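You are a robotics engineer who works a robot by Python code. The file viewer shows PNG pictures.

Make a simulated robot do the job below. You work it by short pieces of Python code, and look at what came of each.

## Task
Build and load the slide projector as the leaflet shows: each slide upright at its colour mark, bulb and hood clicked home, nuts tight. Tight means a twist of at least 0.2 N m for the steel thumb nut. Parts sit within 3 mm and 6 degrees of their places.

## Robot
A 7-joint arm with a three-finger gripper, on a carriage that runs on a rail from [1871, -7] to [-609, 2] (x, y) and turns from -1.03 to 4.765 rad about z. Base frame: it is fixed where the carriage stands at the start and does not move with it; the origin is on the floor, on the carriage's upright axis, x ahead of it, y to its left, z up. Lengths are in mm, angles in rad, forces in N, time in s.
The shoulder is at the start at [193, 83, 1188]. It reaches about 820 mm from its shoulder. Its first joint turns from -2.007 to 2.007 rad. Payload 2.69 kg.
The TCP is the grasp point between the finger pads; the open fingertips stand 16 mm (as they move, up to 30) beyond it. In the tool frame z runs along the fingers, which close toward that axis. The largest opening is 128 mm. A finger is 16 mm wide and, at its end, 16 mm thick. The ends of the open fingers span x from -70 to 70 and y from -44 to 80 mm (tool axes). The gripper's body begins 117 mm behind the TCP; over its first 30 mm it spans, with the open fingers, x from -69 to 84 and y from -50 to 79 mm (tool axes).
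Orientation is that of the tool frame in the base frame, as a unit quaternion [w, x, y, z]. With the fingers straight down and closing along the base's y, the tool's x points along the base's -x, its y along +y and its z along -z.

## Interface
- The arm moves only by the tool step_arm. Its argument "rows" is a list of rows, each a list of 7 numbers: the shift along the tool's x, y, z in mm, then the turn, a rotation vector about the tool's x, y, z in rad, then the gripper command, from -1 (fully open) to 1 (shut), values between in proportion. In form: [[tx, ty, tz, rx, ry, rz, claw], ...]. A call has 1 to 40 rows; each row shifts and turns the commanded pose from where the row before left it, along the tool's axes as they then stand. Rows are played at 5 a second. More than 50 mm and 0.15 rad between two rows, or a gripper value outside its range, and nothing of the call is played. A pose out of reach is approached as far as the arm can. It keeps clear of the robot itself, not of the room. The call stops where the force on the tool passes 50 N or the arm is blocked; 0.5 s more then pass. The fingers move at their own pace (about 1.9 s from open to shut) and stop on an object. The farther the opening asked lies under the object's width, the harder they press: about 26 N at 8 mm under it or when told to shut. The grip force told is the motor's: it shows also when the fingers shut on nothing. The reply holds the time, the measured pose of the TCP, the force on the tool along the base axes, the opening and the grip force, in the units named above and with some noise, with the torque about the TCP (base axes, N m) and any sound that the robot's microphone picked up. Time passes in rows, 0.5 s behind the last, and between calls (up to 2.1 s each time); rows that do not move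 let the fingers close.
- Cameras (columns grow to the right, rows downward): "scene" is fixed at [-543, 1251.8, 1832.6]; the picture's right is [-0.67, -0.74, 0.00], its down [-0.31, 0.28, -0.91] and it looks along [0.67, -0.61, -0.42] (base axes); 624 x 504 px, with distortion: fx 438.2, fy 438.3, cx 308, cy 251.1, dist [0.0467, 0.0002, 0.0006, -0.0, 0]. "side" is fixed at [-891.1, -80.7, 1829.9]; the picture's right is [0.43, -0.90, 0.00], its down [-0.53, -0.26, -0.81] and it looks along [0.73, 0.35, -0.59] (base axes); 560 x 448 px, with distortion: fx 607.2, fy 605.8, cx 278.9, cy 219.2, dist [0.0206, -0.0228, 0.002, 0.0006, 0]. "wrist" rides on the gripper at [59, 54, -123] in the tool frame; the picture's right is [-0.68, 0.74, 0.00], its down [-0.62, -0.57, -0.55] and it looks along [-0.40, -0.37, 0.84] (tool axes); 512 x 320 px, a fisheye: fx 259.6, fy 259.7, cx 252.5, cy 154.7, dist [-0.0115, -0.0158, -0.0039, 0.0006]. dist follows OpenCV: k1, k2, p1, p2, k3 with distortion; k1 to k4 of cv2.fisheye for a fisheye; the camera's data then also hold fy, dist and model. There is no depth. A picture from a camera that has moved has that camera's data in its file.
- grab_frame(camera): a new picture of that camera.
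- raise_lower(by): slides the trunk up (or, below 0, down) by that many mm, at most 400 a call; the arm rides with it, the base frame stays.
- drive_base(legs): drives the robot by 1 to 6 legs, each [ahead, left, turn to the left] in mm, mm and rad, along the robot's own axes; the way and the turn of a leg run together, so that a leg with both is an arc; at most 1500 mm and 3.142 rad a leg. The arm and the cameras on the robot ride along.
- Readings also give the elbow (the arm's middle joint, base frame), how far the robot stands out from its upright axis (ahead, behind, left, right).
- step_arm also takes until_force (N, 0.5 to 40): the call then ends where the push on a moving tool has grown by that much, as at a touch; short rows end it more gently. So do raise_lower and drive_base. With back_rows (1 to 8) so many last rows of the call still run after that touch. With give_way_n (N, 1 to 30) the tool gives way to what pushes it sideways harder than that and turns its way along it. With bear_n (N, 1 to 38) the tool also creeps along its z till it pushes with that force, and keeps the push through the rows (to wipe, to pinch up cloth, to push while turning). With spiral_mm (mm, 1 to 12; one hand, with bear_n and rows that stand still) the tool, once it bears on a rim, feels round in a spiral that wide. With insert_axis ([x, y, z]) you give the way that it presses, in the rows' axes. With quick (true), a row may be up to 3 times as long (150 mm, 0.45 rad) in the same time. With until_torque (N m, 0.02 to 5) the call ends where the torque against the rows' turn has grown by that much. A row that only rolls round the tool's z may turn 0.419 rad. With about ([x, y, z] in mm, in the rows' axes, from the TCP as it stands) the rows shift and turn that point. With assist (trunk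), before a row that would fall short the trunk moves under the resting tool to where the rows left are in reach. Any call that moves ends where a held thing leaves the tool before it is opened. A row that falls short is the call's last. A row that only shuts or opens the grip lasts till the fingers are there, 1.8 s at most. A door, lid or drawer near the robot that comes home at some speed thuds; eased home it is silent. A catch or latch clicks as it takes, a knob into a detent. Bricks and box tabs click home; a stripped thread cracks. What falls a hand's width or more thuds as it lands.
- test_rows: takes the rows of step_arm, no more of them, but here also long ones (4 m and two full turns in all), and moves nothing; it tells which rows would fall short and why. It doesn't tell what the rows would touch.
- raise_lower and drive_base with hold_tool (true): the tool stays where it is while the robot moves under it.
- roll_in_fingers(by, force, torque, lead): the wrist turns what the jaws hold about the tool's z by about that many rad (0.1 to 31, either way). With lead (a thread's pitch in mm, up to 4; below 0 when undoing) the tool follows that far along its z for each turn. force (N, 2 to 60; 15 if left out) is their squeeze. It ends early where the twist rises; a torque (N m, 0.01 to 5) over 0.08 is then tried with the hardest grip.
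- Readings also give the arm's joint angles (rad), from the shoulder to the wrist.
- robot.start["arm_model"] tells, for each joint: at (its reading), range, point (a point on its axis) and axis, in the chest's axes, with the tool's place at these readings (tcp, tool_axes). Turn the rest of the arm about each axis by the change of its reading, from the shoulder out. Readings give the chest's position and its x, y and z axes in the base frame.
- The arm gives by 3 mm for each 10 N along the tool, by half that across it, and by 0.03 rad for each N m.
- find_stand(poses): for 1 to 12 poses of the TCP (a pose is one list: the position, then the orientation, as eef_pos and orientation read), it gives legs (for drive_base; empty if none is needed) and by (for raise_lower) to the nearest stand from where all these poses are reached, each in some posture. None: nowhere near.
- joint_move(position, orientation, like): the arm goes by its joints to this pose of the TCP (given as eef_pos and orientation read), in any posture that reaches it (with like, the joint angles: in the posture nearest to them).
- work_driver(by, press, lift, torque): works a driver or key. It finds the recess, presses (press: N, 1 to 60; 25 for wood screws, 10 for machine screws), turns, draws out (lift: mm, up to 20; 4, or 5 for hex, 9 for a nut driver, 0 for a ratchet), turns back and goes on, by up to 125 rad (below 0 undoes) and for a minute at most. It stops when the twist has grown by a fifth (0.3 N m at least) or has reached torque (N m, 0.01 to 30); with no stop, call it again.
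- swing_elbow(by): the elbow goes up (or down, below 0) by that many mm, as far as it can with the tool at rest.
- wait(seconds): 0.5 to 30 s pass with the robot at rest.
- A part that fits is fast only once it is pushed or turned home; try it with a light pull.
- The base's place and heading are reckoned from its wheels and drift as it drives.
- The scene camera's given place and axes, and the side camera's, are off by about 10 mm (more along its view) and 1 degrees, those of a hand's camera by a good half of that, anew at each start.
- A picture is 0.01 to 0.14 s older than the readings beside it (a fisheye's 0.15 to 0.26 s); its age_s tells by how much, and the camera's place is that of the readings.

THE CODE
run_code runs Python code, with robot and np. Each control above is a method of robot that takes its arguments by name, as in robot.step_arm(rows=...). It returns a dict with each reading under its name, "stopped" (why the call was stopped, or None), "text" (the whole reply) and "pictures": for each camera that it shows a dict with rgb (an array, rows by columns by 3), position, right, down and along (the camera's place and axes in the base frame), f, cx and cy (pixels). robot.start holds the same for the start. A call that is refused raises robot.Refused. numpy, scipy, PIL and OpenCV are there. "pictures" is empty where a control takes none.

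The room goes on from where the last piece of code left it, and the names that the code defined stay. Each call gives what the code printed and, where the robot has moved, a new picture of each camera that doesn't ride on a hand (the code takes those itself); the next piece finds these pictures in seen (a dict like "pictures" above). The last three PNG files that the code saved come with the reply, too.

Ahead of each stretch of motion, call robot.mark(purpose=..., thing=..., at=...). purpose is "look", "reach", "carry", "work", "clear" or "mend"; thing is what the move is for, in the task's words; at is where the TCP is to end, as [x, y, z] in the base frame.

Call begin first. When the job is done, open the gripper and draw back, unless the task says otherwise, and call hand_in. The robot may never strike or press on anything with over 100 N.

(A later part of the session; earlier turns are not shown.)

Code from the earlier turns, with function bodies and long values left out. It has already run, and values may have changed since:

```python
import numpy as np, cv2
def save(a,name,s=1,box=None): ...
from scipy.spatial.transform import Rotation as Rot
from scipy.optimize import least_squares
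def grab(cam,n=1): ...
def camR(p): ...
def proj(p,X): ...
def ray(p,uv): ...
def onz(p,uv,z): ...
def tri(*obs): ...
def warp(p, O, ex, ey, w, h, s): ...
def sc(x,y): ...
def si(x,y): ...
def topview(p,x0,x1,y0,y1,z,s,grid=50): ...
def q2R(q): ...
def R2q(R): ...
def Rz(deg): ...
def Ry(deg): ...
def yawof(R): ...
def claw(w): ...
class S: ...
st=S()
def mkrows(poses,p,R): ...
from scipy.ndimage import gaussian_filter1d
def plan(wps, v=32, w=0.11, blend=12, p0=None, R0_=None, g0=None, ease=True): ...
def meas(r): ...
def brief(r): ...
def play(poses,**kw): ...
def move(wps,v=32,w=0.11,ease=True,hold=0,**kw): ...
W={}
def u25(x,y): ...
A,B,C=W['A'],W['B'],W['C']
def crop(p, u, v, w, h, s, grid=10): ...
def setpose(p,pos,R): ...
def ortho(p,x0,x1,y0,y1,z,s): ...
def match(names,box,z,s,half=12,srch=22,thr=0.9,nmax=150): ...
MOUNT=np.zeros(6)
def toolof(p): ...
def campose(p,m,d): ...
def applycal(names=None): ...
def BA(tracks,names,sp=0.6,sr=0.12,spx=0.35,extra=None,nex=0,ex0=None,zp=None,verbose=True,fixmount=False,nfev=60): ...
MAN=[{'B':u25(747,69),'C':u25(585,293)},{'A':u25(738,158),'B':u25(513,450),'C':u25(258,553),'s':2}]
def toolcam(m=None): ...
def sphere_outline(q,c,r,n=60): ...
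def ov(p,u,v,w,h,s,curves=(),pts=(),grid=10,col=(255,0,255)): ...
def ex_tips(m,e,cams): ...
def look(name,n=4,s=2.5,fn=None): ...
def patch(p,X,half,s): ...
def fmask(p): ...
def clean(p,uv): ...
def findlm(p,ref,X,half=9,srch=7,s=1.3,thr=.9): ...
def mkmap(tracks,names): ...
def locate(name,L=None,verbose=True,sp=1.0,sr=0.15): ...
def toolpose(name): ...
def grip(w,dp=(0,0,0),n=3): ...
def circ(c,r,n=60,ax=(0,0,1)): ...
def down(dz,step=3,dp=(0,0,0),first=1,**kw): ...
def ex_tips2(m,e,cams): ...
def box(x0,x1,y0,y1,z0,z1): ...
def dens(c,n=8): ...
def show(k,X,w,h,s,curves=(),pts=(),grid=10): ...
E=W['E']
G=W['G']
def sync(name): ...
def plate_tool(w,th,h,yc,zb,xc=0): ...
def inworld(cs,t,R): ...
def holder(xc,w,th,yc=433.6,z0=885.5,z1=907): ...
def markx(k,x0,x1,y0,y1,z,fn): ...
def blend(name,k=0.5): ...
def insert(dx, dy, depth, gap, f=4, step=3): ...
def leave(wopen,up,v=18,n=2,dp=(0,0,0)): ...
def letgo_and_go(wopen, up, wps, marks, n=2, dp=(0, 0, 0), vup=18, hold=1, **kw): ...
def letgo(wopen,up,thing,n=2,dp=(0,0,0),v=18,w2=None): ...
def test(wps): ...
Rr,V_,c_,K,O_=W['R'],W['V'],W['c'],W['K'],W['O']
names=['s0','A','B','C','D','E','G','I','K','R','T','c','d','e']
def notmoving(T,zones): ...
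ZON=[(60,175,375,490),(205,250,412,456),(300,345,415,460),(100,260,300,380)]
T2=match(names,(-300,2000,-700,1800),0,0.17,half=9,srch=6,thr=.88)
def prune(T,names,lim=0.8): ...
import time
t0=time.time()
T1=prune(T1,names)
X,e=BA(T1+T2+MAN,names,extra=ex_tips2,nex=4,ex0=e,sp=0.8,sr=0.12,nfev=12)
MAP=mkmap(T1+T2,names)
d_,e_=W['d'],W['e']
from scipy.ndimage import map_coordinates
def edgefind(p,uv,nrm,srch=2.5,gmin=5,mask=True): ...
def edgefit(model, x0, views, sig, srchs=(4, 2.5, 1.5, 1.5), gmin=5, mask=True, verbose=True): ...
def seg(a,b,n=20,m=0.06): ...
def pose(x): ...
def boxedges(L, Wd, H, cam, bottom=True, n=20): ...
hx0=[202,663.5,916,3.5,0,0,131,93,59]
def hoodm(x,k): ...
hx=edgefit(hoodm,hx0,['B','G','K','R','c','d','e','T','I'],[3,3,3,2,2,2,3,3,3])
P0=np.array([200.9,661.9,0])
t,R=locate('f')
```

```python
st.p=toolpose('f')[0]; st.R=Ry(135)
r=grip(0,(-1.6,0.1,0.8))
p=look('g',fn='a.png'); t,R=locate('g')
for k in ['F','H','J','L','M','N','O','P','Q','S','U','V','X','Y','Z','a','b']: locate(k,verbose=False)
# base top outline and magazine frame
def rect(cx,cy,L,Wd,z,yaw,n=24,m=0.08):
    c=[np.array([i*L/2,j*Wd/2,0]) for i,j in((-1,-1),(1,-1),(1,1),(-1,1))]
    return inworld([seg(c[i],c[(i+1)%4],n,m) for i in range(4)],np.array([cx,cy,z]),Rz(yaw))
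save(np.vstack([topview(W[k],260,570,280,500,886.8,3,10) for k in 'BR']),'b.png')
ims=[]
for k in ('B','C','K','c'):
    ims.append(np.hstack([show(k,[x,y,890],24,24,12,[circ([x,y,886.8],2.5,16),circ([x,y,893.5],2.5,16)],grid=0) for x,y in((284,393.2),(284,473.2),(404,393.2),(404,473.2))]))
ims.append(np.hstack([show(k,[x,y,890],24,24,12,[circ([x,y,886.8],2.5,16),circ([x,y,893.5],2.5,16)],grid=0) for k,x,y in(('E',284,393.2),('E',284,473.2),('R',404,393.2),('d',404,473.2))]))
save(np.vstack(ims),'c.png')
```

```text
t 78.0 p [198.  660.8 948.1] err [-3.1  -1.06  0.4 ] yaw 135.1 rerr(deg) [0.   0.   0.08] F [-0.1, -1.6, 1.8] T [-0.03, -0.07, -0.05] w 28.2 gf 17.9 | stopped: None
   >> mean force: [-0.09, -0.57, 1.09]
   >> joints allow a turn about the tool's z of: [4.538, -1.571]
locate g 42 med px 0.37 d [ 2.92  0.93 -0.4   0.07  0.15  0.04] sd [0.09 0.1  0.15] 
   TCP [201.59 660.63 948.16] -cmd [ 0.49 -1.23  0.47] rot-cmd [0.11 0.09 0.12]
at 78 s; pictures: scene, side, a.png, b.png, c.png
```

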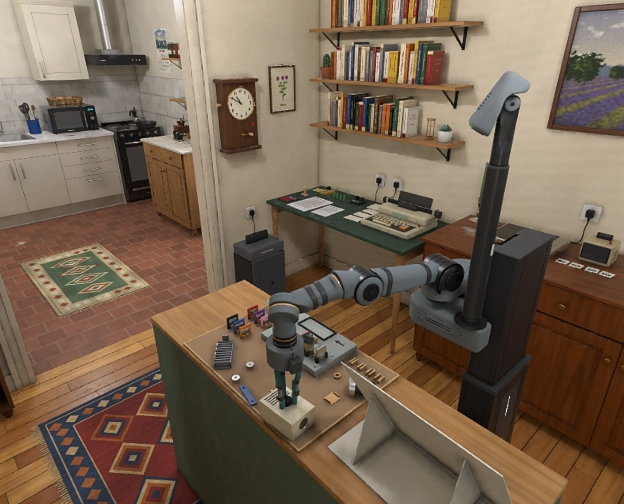

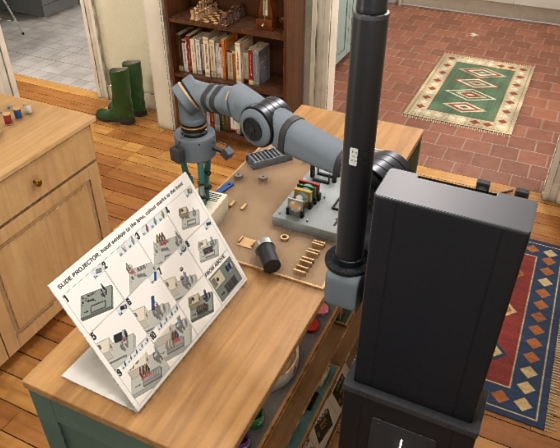

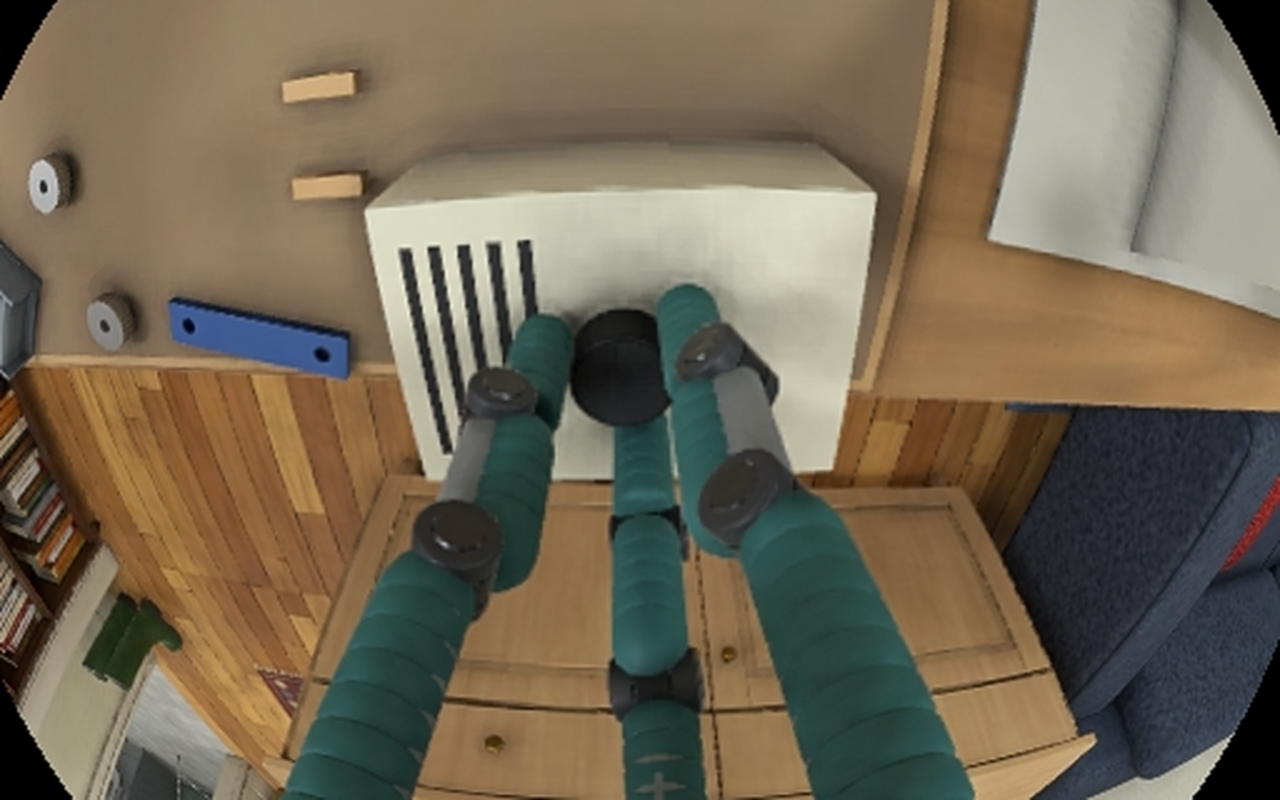

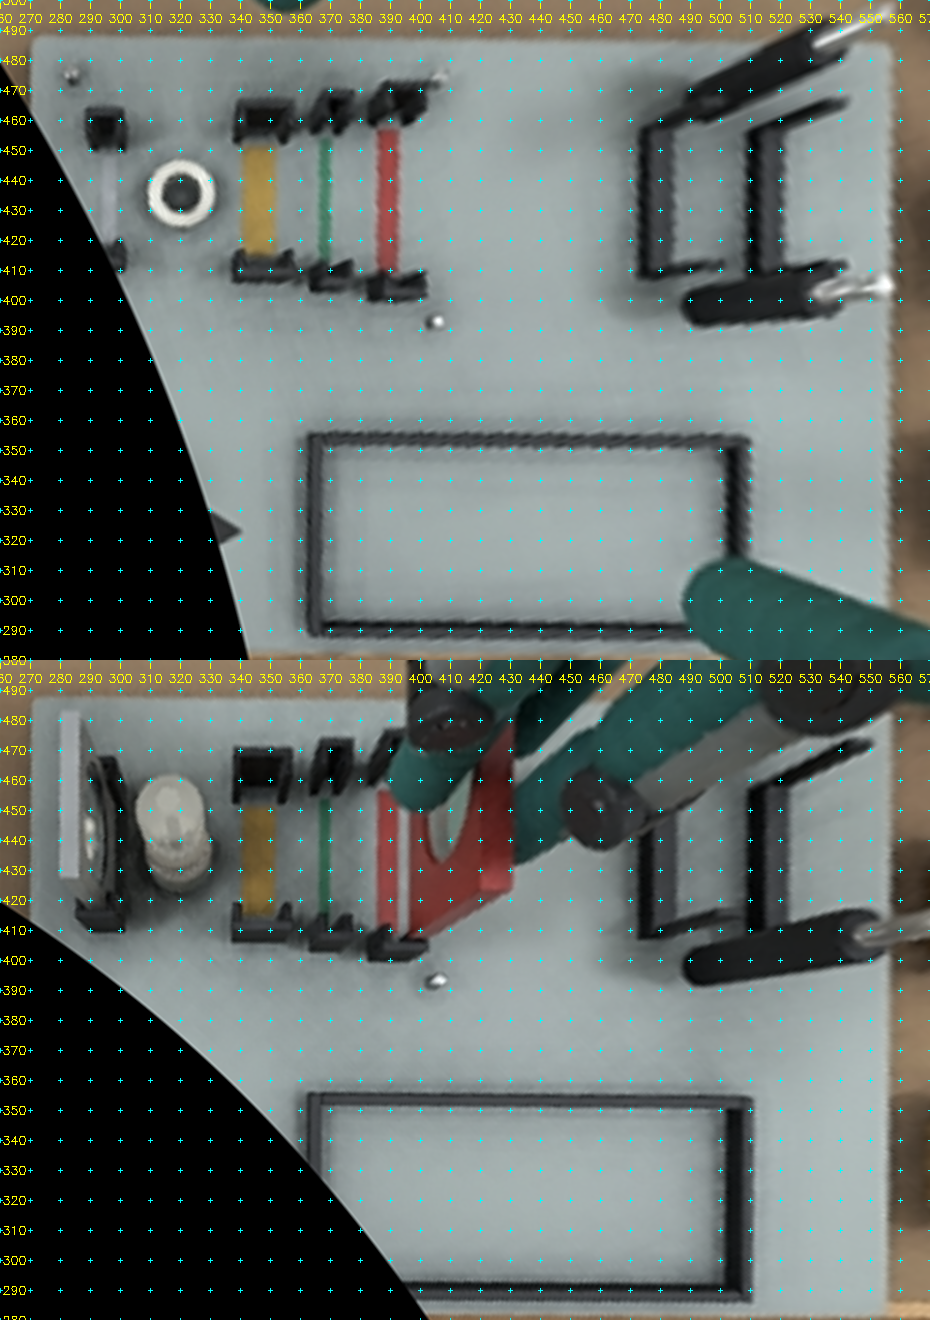

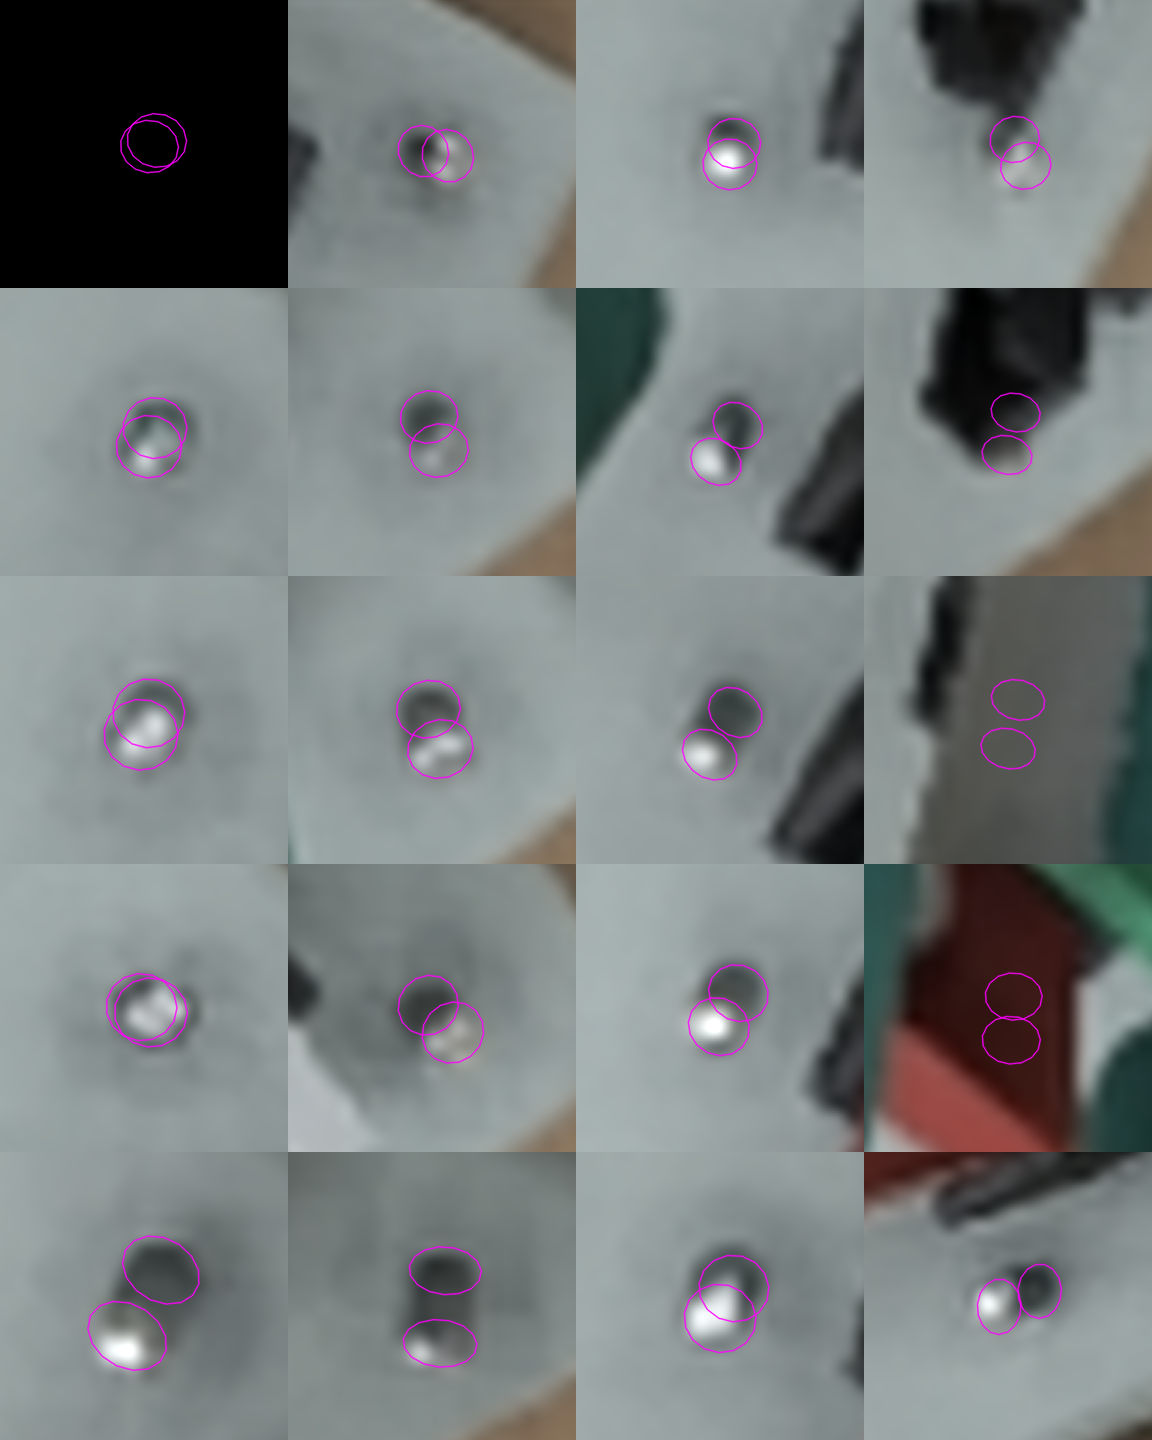

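```python
st.p=np.array([201.2,661.2,948.0])
wps=[([201.2,661,968],None,1.0,12),([215,630,1015],Ry(122),None),([275,540,1052],Ry(40),None),([335,445,1055],Ry(-40),None),([344,433.3,1048],Ry(-49.3),None,20)]
ps=plan(wps,v=28,w=0.13); print(len(ps), robot.test_rows(rows=mkrows(ps,st.p,st.R))['text'] if len(ps)<=40 else '')
```

```text
29 every row is in reach
at 78 s; pictures: scene, side
```

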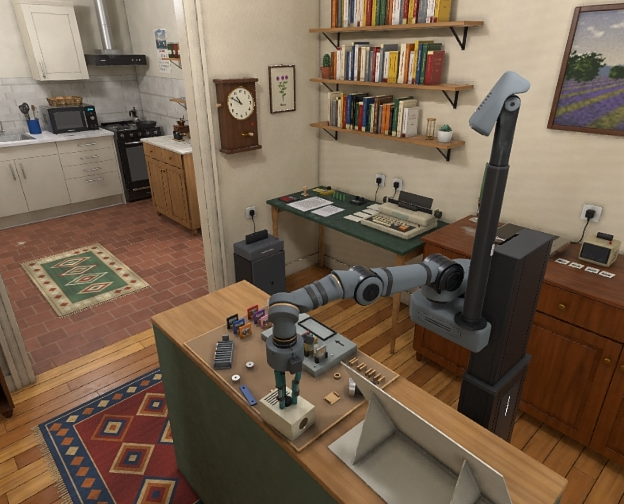

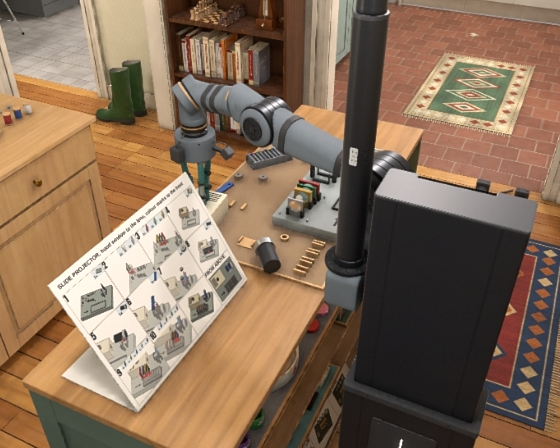

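```python
robot.mark(purpose='carry',thing='hood',at=[343.9,433.1,978])
r=play(ps+[ps[-1]])
p=look('h',fn='a.png'); t,R=locate('h')
```

```text
t 84.5 p [ 339.8  431.9 1048.4] err [-4.2 -1.4  0.4] yaw -49.1 rerr(deg) [-0.14 -0.31  0.17] F [1.1, 0.6, -2.1] T [0.01, 0.0, -0.03] w 28.2 gf 25.3 | stopped: None
   >> joints allow a turn about the tool's z of: [1.745, -4.538]
locate h 37 med px 0.55 d [-0.25  2.52 -0.36 -0.   -0.09  0.06] sd [0.42 0.37 0.31] 
   TCP [ 340.77  435.61 1048.1 ] -cmd [-3.23  2.31  0.1 ] rot-cmd [-0.12 -0.31  0.22]
at 84 s; pictures: scene, side, a.png
```

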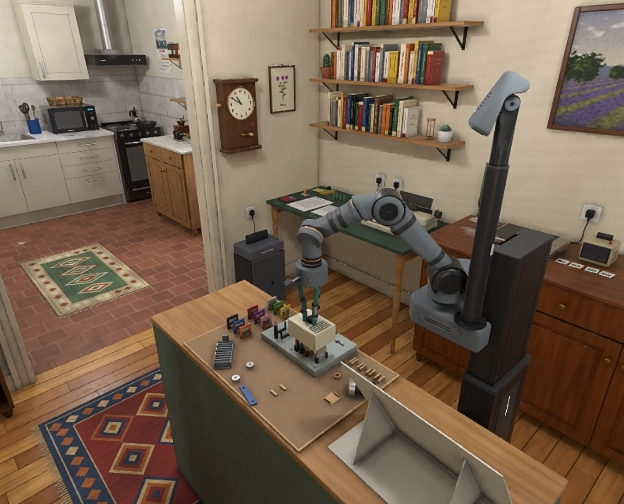

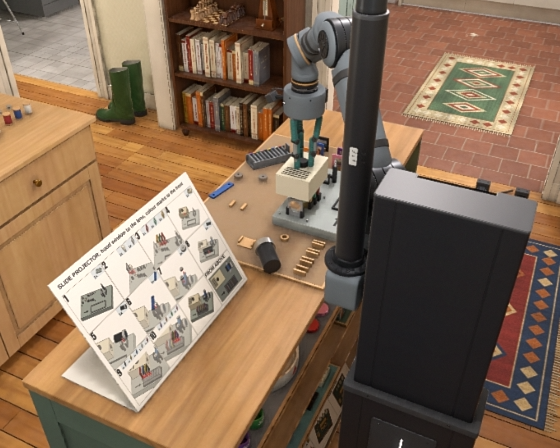

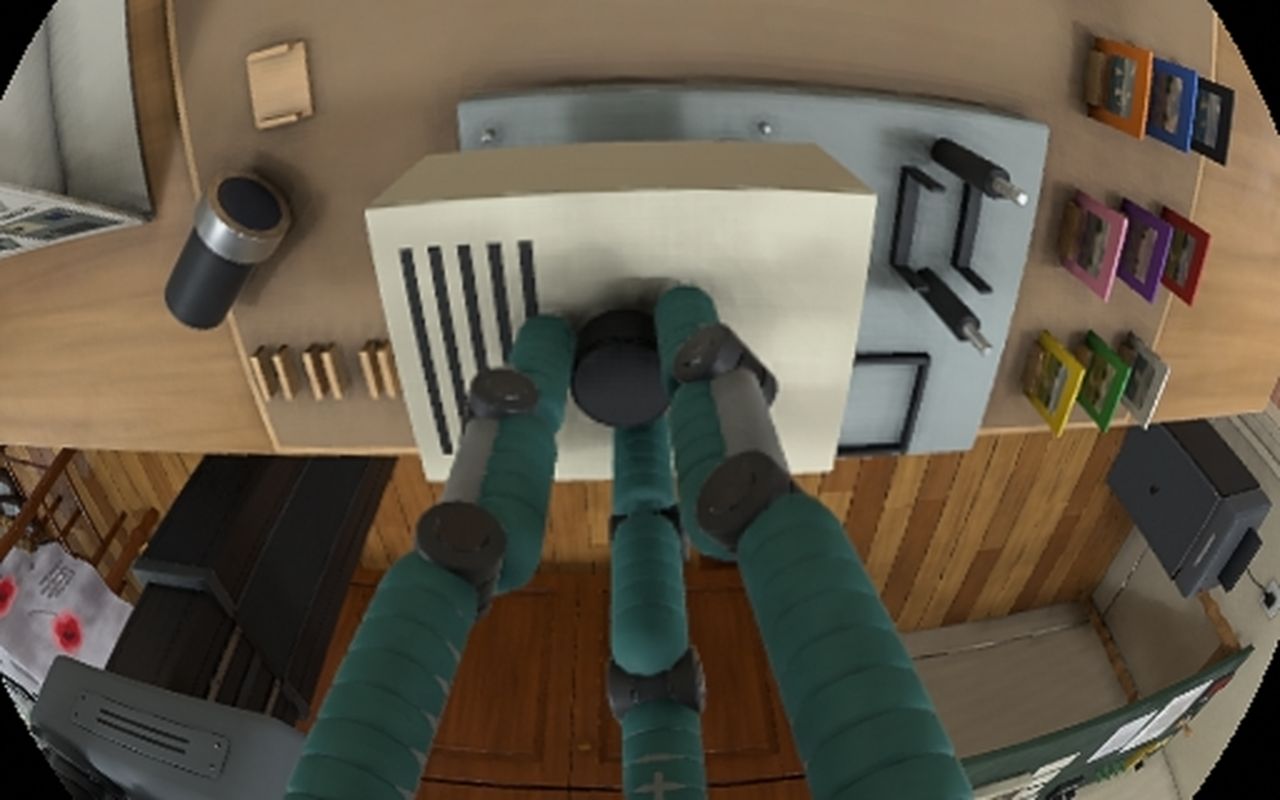

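```python
def sil_rect(L,Wd,z0,z1,cam,inner=False,n=20,m=0.06):
    # silhouette of a low wall against the ground, frame centred at the origin
    E=[]
    for ax,half,oth in((0,L/2,Wd/2),(1,Wd/2,L/2)):
        for s in(-1,1):
            out=s*cam[ax]>half
            z=z0 if (out!=inner) else z1
            a=np.zeros(3);b=np.zeros(3);a[ax]=b[ax]=s*half;a[1-ax]=-oth;b[1-ax]=oth;a[2]=b[2]=z
            E.append(seg(a,b,n,m))
    return E
def basem(x,k,cam=None):
    cx,cy,z,yaw,L,Wd,fx,fy,fL,fW,ft,fh=x
    cam=W[k]['pos0'] if cam is None else cam
    R=Rz(yaw); fc=np.array([fx,fy,z]); c=cam-np.array([435,321,0])
    E=inworld(sil_rect(fL,fW,0,fh,c,True)+sil_rect(fL+2*ft,fW+2*ft,0,fh,c),fc,R)
    c=cam-np.array([413,385,0]); B_=sil_rect(L,Wd,-99,0,c,n=30)
    return E+inworld([e for e in B_ if e[0,2]==0],np.array([cx,cy,z]),R)
bx=edgefit(basem,[413,385,886.8,-.3,285,205,434.5,321,136,60,3.5,6],['A','B','C','D','E','G','I','K','R','T','c','d','V','O'],[3,3,2,1,4,4,2,2,3,3,1,2],srchs=(3,2,1.2,1.2))
save(np.vstack([np.hstack([show(k,[420,370,887],340,230,2,basem(bx,k),grid=0) for k in ks]) for ks in('Bc','Ah')]),'a.png')
```

```text
fit [412.46 384.4  887.35  -0.44 286.24 204.33 433.44 322.48 135.01  58.69   3.92   6.56] n 2355 med 0.09 
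  sd [0.1  0.05 0.09 0.03 0.21 0.14 0.07 0.03 0.1  0.08 0.06 0.11]
at 84 s; pictures: a.png
```

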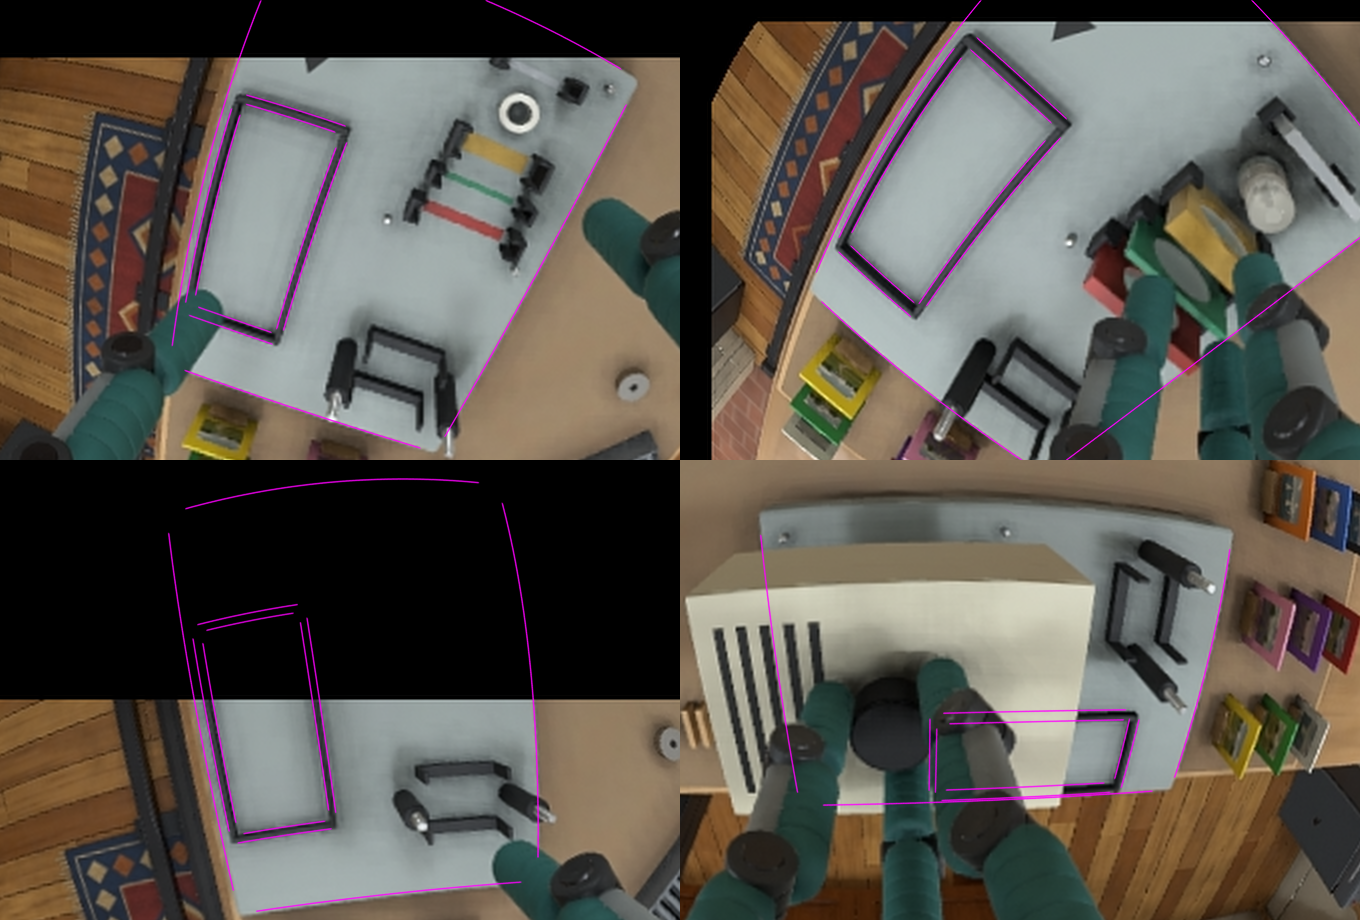

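```python
from scipy.spatial import ConvexHull
def occlude(p,pts3,grow=3):
    uv=proj(p,pts3); m=np.zeros((320,512),np.uint8); cv2.fillConvexPoly(m,np.round(uv[ConvexHull(uv).vertices]).astype(np.int32),1)
    fmask(p); p['fm']=p['fm']|cv2.dilate(m,np.ones((2*grow+1,2*grow+1)))
def hoodpts(t,R): return np.concatenate(inworld([dens(c) for c in box(-66,66,-46,46,-60,0)],t,R))
def fit_hood(k,x0):
    p=W[k]; p.pop('fm',None); t0,R0_=pose(x0)
    m=lambda x,k_: inworld(boxedges(132,91.8,60.2,R0_.T@(p['position']-t0)),*pose(x))
    return edgefit(m,x0,[k],[3,3,1.5,2,1,1],srchs=(4,2,1.2))
def locate2(name,chains,points=(),srchs=(3,2,1.2),lm=None,sp=1.5,sr=0.2,verbose=True):
    p=W[name]; q=dict(p); X=np.concatenate(chains)
    for srch in srchs:
        cs=[proj(p,c) for c in chains]; uv=np.concatenate(cs); tg=np.concatenate([np.gradient(c,axis=0) for c in cs]); tg/=np.linalg.norm(tg,axis=1)[:,None]+1e-9
        nrm=np.stack([tg[:,1],-tg[:,0]],1); off,ok=edgefind(p,uv,nrm,srch); u=uv+off[:,None]*nrm
        Xs=[a for a,b in points]; us=[b for a,b in points]; ws=[0.25]*len(points)
        for X_,ks,s in (lm or []):
            uu=proj(p,X_)[0]
            if not(5<uu[0]<507 and 5<uu[1]<315): continue
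            v=X_-p['position']; v/=np.linalg.norm(v); c={k:v@(X_-W[k]['position'])/np.linalg.norm(X_-W[k]['position']) for k in ks if k!=name}; k=max(c,key=c.get)
            if c[k]<np.cos(np.radians(22)): continue
            f_=findlm(p,W[k],X_,s=s)
            if f_: Xs.append(X_);us.append(f_[0]);ws.append(0.4)
        def f(d):
            setpose(q,*campose(p,MOUNT,d)); e=((proj(q,X[ok])-u[ok])*nrm[ok]).sum(1)/0.4; out=[np.sign(e)*np.sqrt(2*np.log1p(e*e/2))*0.6]
            if Xs:
                e=(proj(q,np.array(Xs))-np.array(us))/np.array(ws)[:,None]; n2=(e**2).sum(1,keepdims=True)+1e-12; out.append((e*np.sqrt(np.log1p(n2/2)*2/n2)).ravel())
            return np.concatenate(out+[d/np.array([sp]*3+[sr]*3)])
        o=least_squares(f,p.get('d',np.zeros(6)),x_scale=[1,1,1,.2,.2,.2]); p['d']=o.x; applycal([name])
    t,R=toolpose(name); e=abs(((proj(p,X[ok])-u[ok])*nrm[ok]).sum(1))
    if verbose: print('locate2',name,ok.sum(),len(Xs),'med %.2f'%np.median(e),'d',o.x,'sd',np.sqrt(np.diag(np.linalg.inv(o.jac.T@o.jac))),'\n   TCP',t,'-cmd',t-p['cmd'][0],'rot-cmd',Rot.from_matrix(R@p['cmd'][1].T).as_rotvec(degrees=True))
    return t,R
def basechains(k): return basem(bx,k,W[k]['position'])
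h=W['h']; t,R=toolpose('h')
hh=fit_hood('h',[t[0],t[1],t[2]-31.3,0,0,0]); th,Rh=pose(hh); HIN=(R.T@(th-t),R.T@Rh); print('hood in hand',HIN[0])
occlude(h,hoodpts(th,Rh))
t,R=locate2('h',basechains('h'),lm=MAP)
print('hood',t+R@HIN[0],Rot.from_matrix(R@HIN[1]).as_rotvec(degrees=True))
PINS=np.array([343.9,433.05,887.2])+np.array([[i*60,j*40,0] for i in(-1,1) for j in(-1,1)])@Rz(-.44).T
save(np.vstack([np.hstack([show('h',X_,30,30,12,[circ(X_,2.5,16),circ(X_+[0,0,6.5],2.5,16)],grid=0) for X_ in PINS[[1,3]]]+[show('h',[494,398.3,940],30,30,12,[circ([494,398.3,958],3,16)],grid=0),show('h',[500,345,890],30,30,12,basechains('h'),grid=0)]),show('h',[400,420,900],360,200,4,basechains('h'),grid=0)]),'a.png')
```

```text
fit [ 341.07  433.88 1016.79   -0.41    0.02   -0.31] n 96 med 0.10 
  sd [0.22 0.1  0.18 0.12 0.14 0.4 ]
hood in hand [-1.35 -0.99 31.31]
locate2 h 61 26 med 0.31 d [-0.32  2.68 -0.47 -0.1  -0.08  0.11] sd [0.45 0.63 0.79 0.13 0.11 0.09] 
   TCP [ 340.7   435.77 1047.99] -cmd [-3.3   2.47 -0.01] rot-cmd [-0.22 -0.3   0.27]
hood [ 341.    433.99 1016.69] [-0.07 -0.31 -0.36]
at 84 s; pictures: a.png
```

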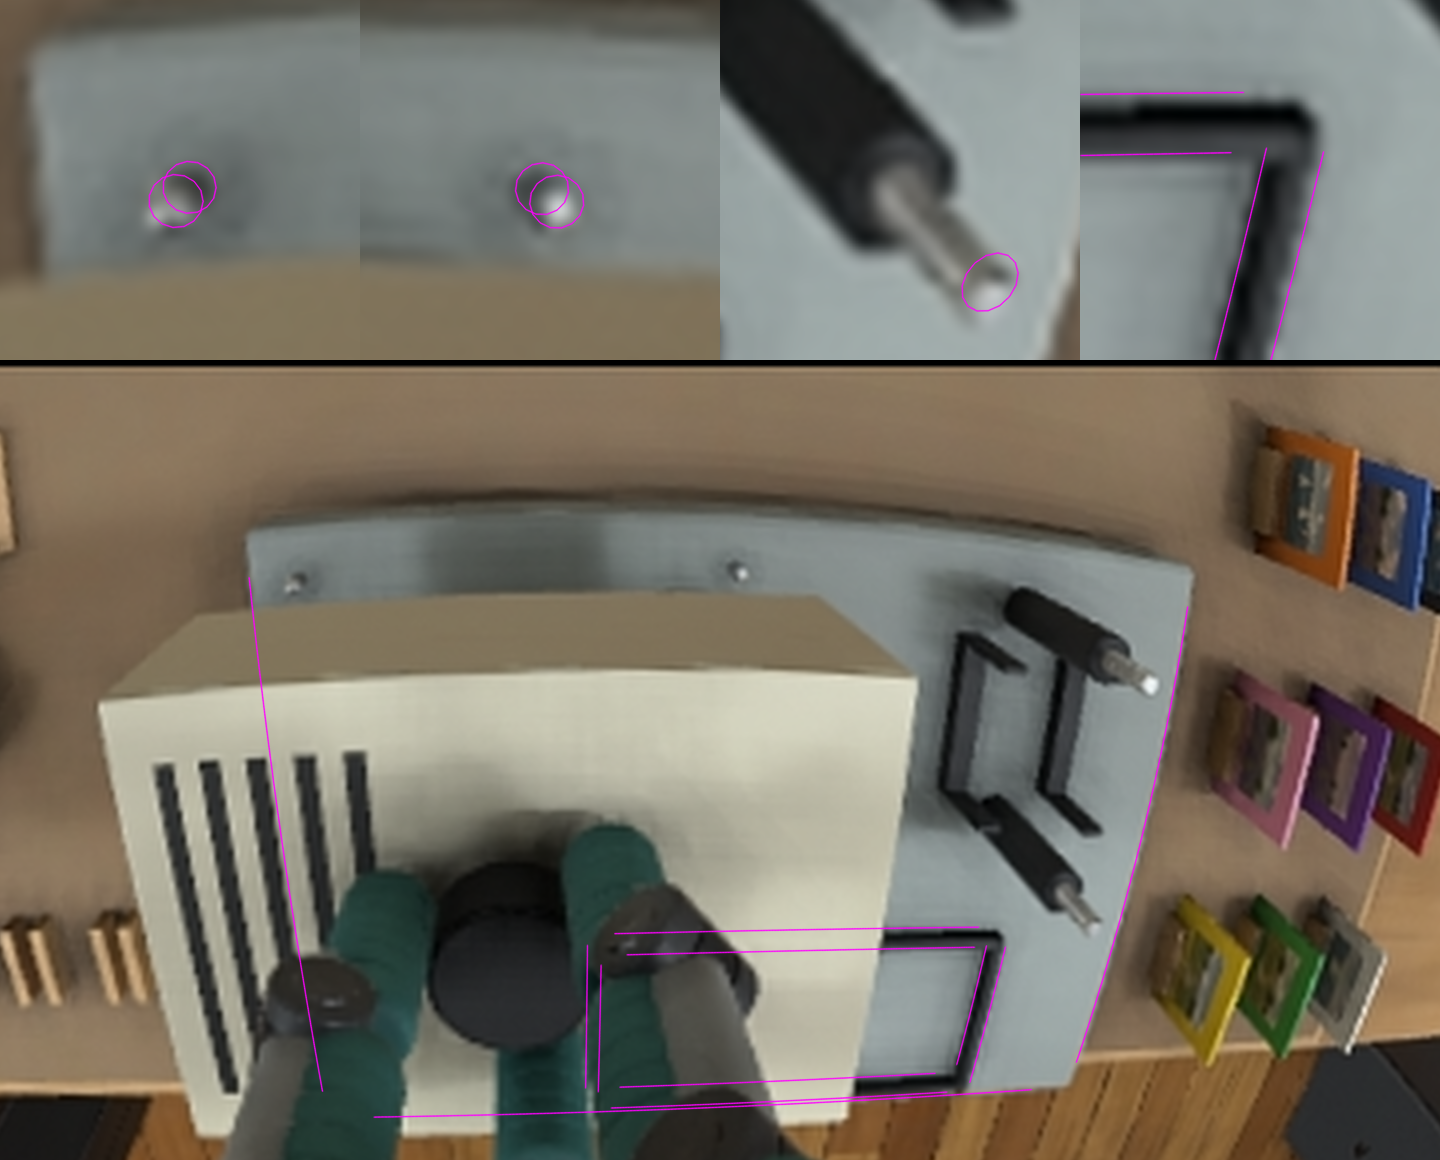

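```python
def cylsil(c,r,z0,z1,cam,n=12):
    v=np.array(cam[:2])-c[:2]; D_=np.linalg.norm(v); v=v/D_; a=np.arccos(min(r/D_,1)); E=[]
    for s in(-1,1):
        d=np.array([[np.cos(s*a),-np.sin(s*a)],[np.sin(s*a),np.cos(s*a)]])@v*r
        E.append(seg([c[0]+d[0],c[1]+d[1],z0],[c[0]+d[0],c[1]+d[1],z1],n,0.02))
    return E
def arc(c,r,cam,near=True,span=70,n=10):
    a0=np.arctan2(cam[1]-c[1],cam[0]-c[0])+(0 if near else np.pi); a=a0+np.radians(np.linspace(-span,span,n))
    return np.stack([c[0]+r*np.cos(a),c[1]+r*np.sin(a),np.full(n,c[2])],1)
def postm(x,k):
    cam=W[k]['position']; E=[]
    for c in (x[0:2],x[2:4]):
        E+=cylsil(np.array(c),x[4],889,x[5]-1,cam)+[arc([c[0],c[1],887.3],x[4],cam)]+cylsil(np.array(c),x[6],x[5]+9,x[7]-2,cam,6)+[arc([c[0],c[1],x[7]],x[6],cam,False,60,6)]
        a=arc([c[0],c[1],x[5]],x[4],cam,False,85,12); E+=[a[:3],a[-3:]]
    return E
px_=edgefit(postm,[494,398.3,494.4,465.8,6,940,3,959],['A','B','C','G','K','R','c','V','a'],[2,2,2,2,1,5,.5,3],srchs=(2.5,1.5,1.2,1.2))
save(np.vstack([np.hstack([show(k,[494,432,920],110,110,4,postm(px_,k),grid=0) for k in ks]) for ks in('ABC','Rch')]),'b.png')
h['d']=np.array([-.3,3.5,-.5,0,0,0.]); applycal(['h'])
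t,R=locate2('h',basechains('h')+postm(px_,'h')+[arc(X_,2.4,h['position'],True,60,6) for X_ in PINS[[1,3]]],srchs=(2,1.5,1.2),sp=3)
print('hood',t+R@HIN[0],Rot.from_matrix(R@HIN[1]).as_rotvec(degrees=True))
save(np.vstack([np.hstack([show('h',X_,30,30,12,[circ(X_,2.5,16),circ(X_+[0,0,6.5],2.5,16)],grid=0) for X_ in PINS[[1,3]]]+[show('h',[494,398.3,940],30,30,12,postm(px_,'h'),grid=0),show('h',[500,345,890],30,30,12,basechains('h'),grid=0)]),show('h',[400,420,900],360,200,4,basechains('h')+postm(px_,'h'),grid=0)]),'a.png')
```

```text
fit [493.65 397.93 494.25 465.8    6.79 939.39   3.07 958.77] n 627 med 0.10 
  sd [0.14 0.05 0.14 0.1  0.05 0.33 0.07 0.17]
locate2 h 181 0 med 0.11 d [ 0.84  2.89 -0.36 -0.06  0.16  0.13] sd [0.43 0.39 0.47 0.11 0.12 0.08] 
   TCP [ 341.86  435.98 1048.1 ] -cmd [-2.14  2.68  0.1 ] rot-cmd [-0.18 -0.06  0.29]
hood [ 342.03  434.22 1016.79] [-0.03 -0.06 -0.34]
at 84 s; pictures: b.png, a.png
```

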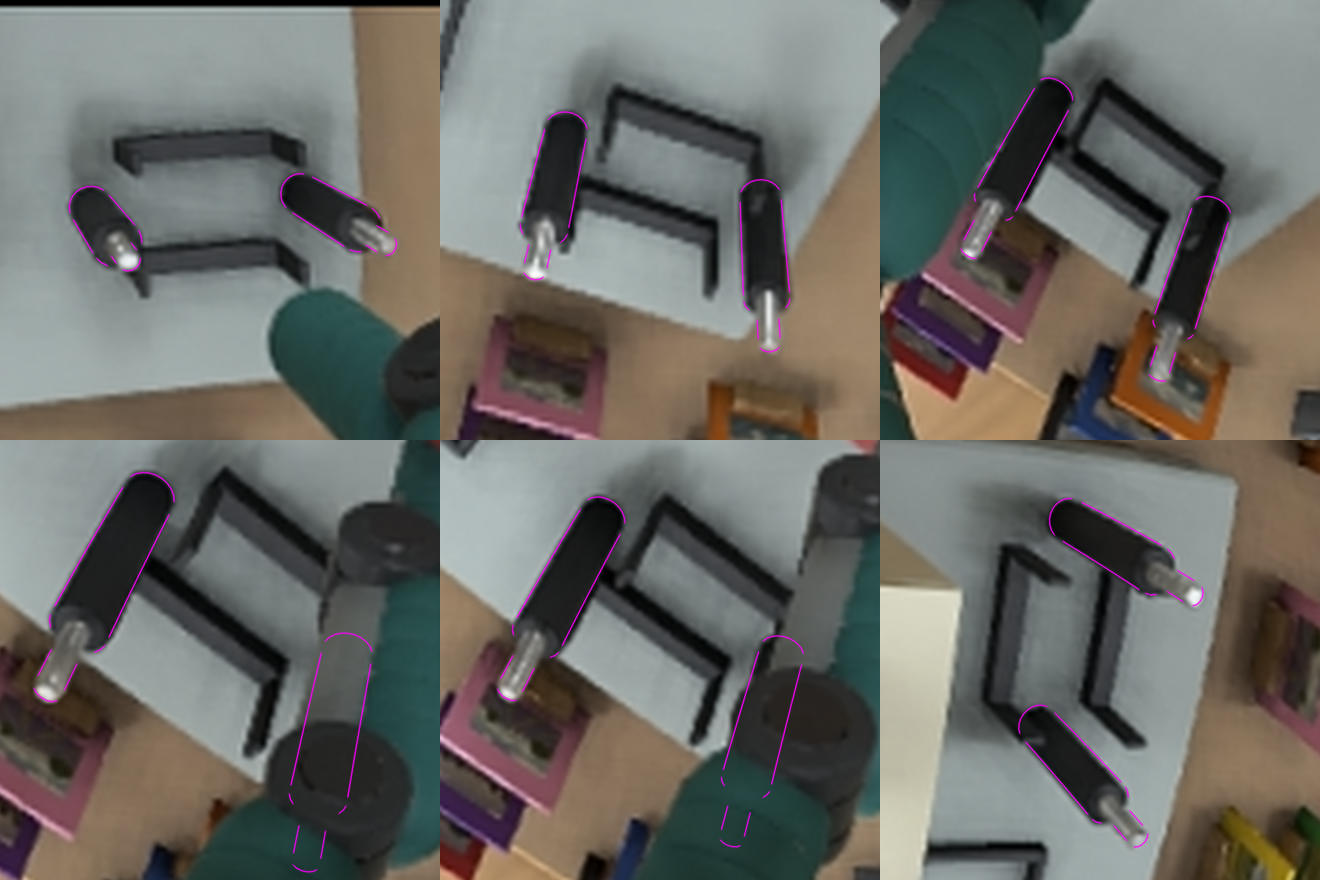

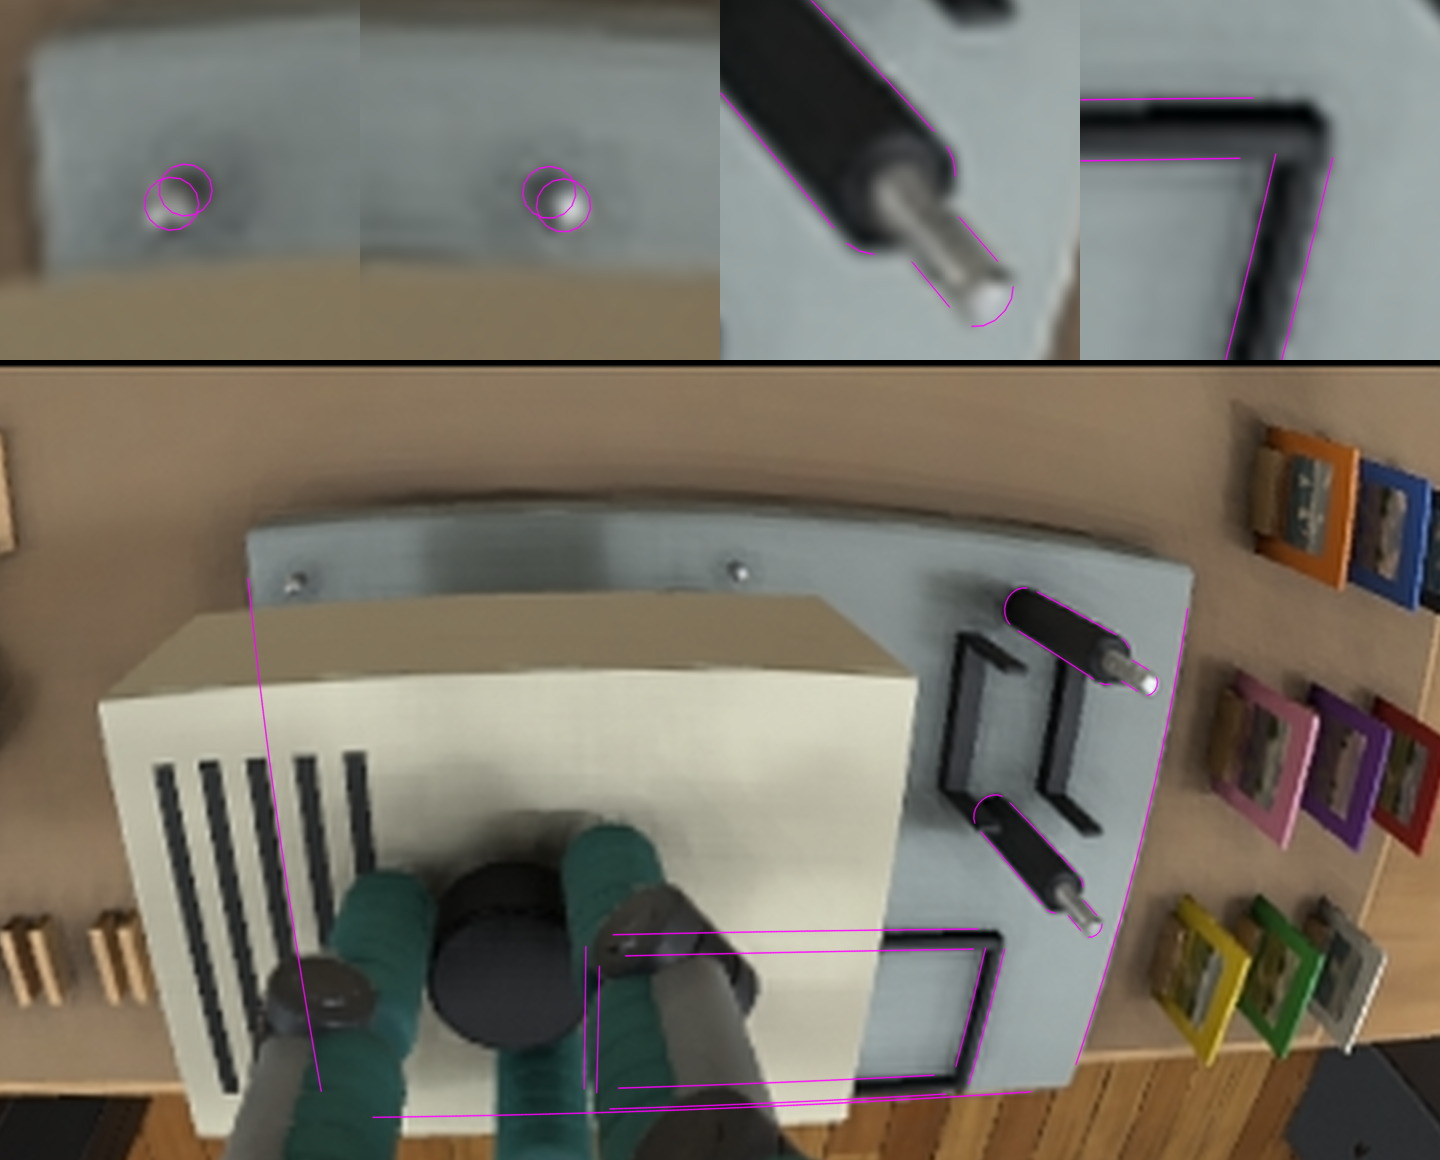

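```python
st.p=toolpose('h')[0]
r=move([(st.p+[1.9,-1.15,-15],None,None,12),(st.p+[1.9,-1.15,-58],None,None,10)],hold=1,until_force=4)
p=look('i',fn='a.png'); p['d']=h['d']*[1,1,1,0,0,0]; applycal(['i']); t,R=toolpose('i')
def hoodloc(k):
    p=W[k]; t,R=toolpose(k); c=t+R@HIN[0]
    hh=fit_hood(k,[*c,-.4,0,0]); th,Rh=pose(hh); hin=(R.T@(th-t),R.T@Rh); print('hood in hand',hin[0])
    occlude(p,hoodpts(th,Rh))
    t,R=locate2(k,basechains(k)+postm(px_,k),srchs=(3,2,1.5,1.2),sp=2)
    print('hood top',t+R@hin[0],'bottom',t+R@(hin[0]+hin[1]@[0,0,-60.2]),Rot.from_matrix(R@hin[1]).as_rotvec(degrees=True))
    save(show(k,[400,420,900],400,220,3,basechains(k)+postm(px_,k),grid=0),'b.png')
    return t,R,t+R@(hin[0]+hin[1]@[0,0,-60.2])
t,R,hb=hoodloc('i')
```

```text
t 87.6 p [341.4 431.5 991.6] err [-2.36 -3.33  1.5 ] yaw -49.1 rerr(deg) [-0.14 -0.31  0.17] F [-0.2, -0.9, -2.1] T [-0.03, 0.0, -0.03] w 27.6 gf 26.1 | stopped: None
   >> joints allow a turn about the tool's z of: [1.745, -4.712]
fit [344.38 432.55 958.67   0.04   0.03   0.05] n 87 med 0.08 
  sd [0.28 0.1  0.2  0.13 0.15 0.52]
hood in hand [-1.55 -1.02 31.3 ]
locate2 i 191 0 med 0.11 d [-0.15  1.93 -0.58  0.06  0.19  0.06] sd [0.38 0.35 0.45 0.11 0.1  0.11] 
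   TCP [343.02 433.52 989.75] -cmd [-0.74 -1.31 -0.35] rot-cmd [-0.1  -0.02  0.33]
hood top [343.28 431.62 958.45] bottom [343.03 431.72 898.25] [0.09 0.24 0.1 ]
at 88 s; pictures: scene, side, a.png, b.png
```

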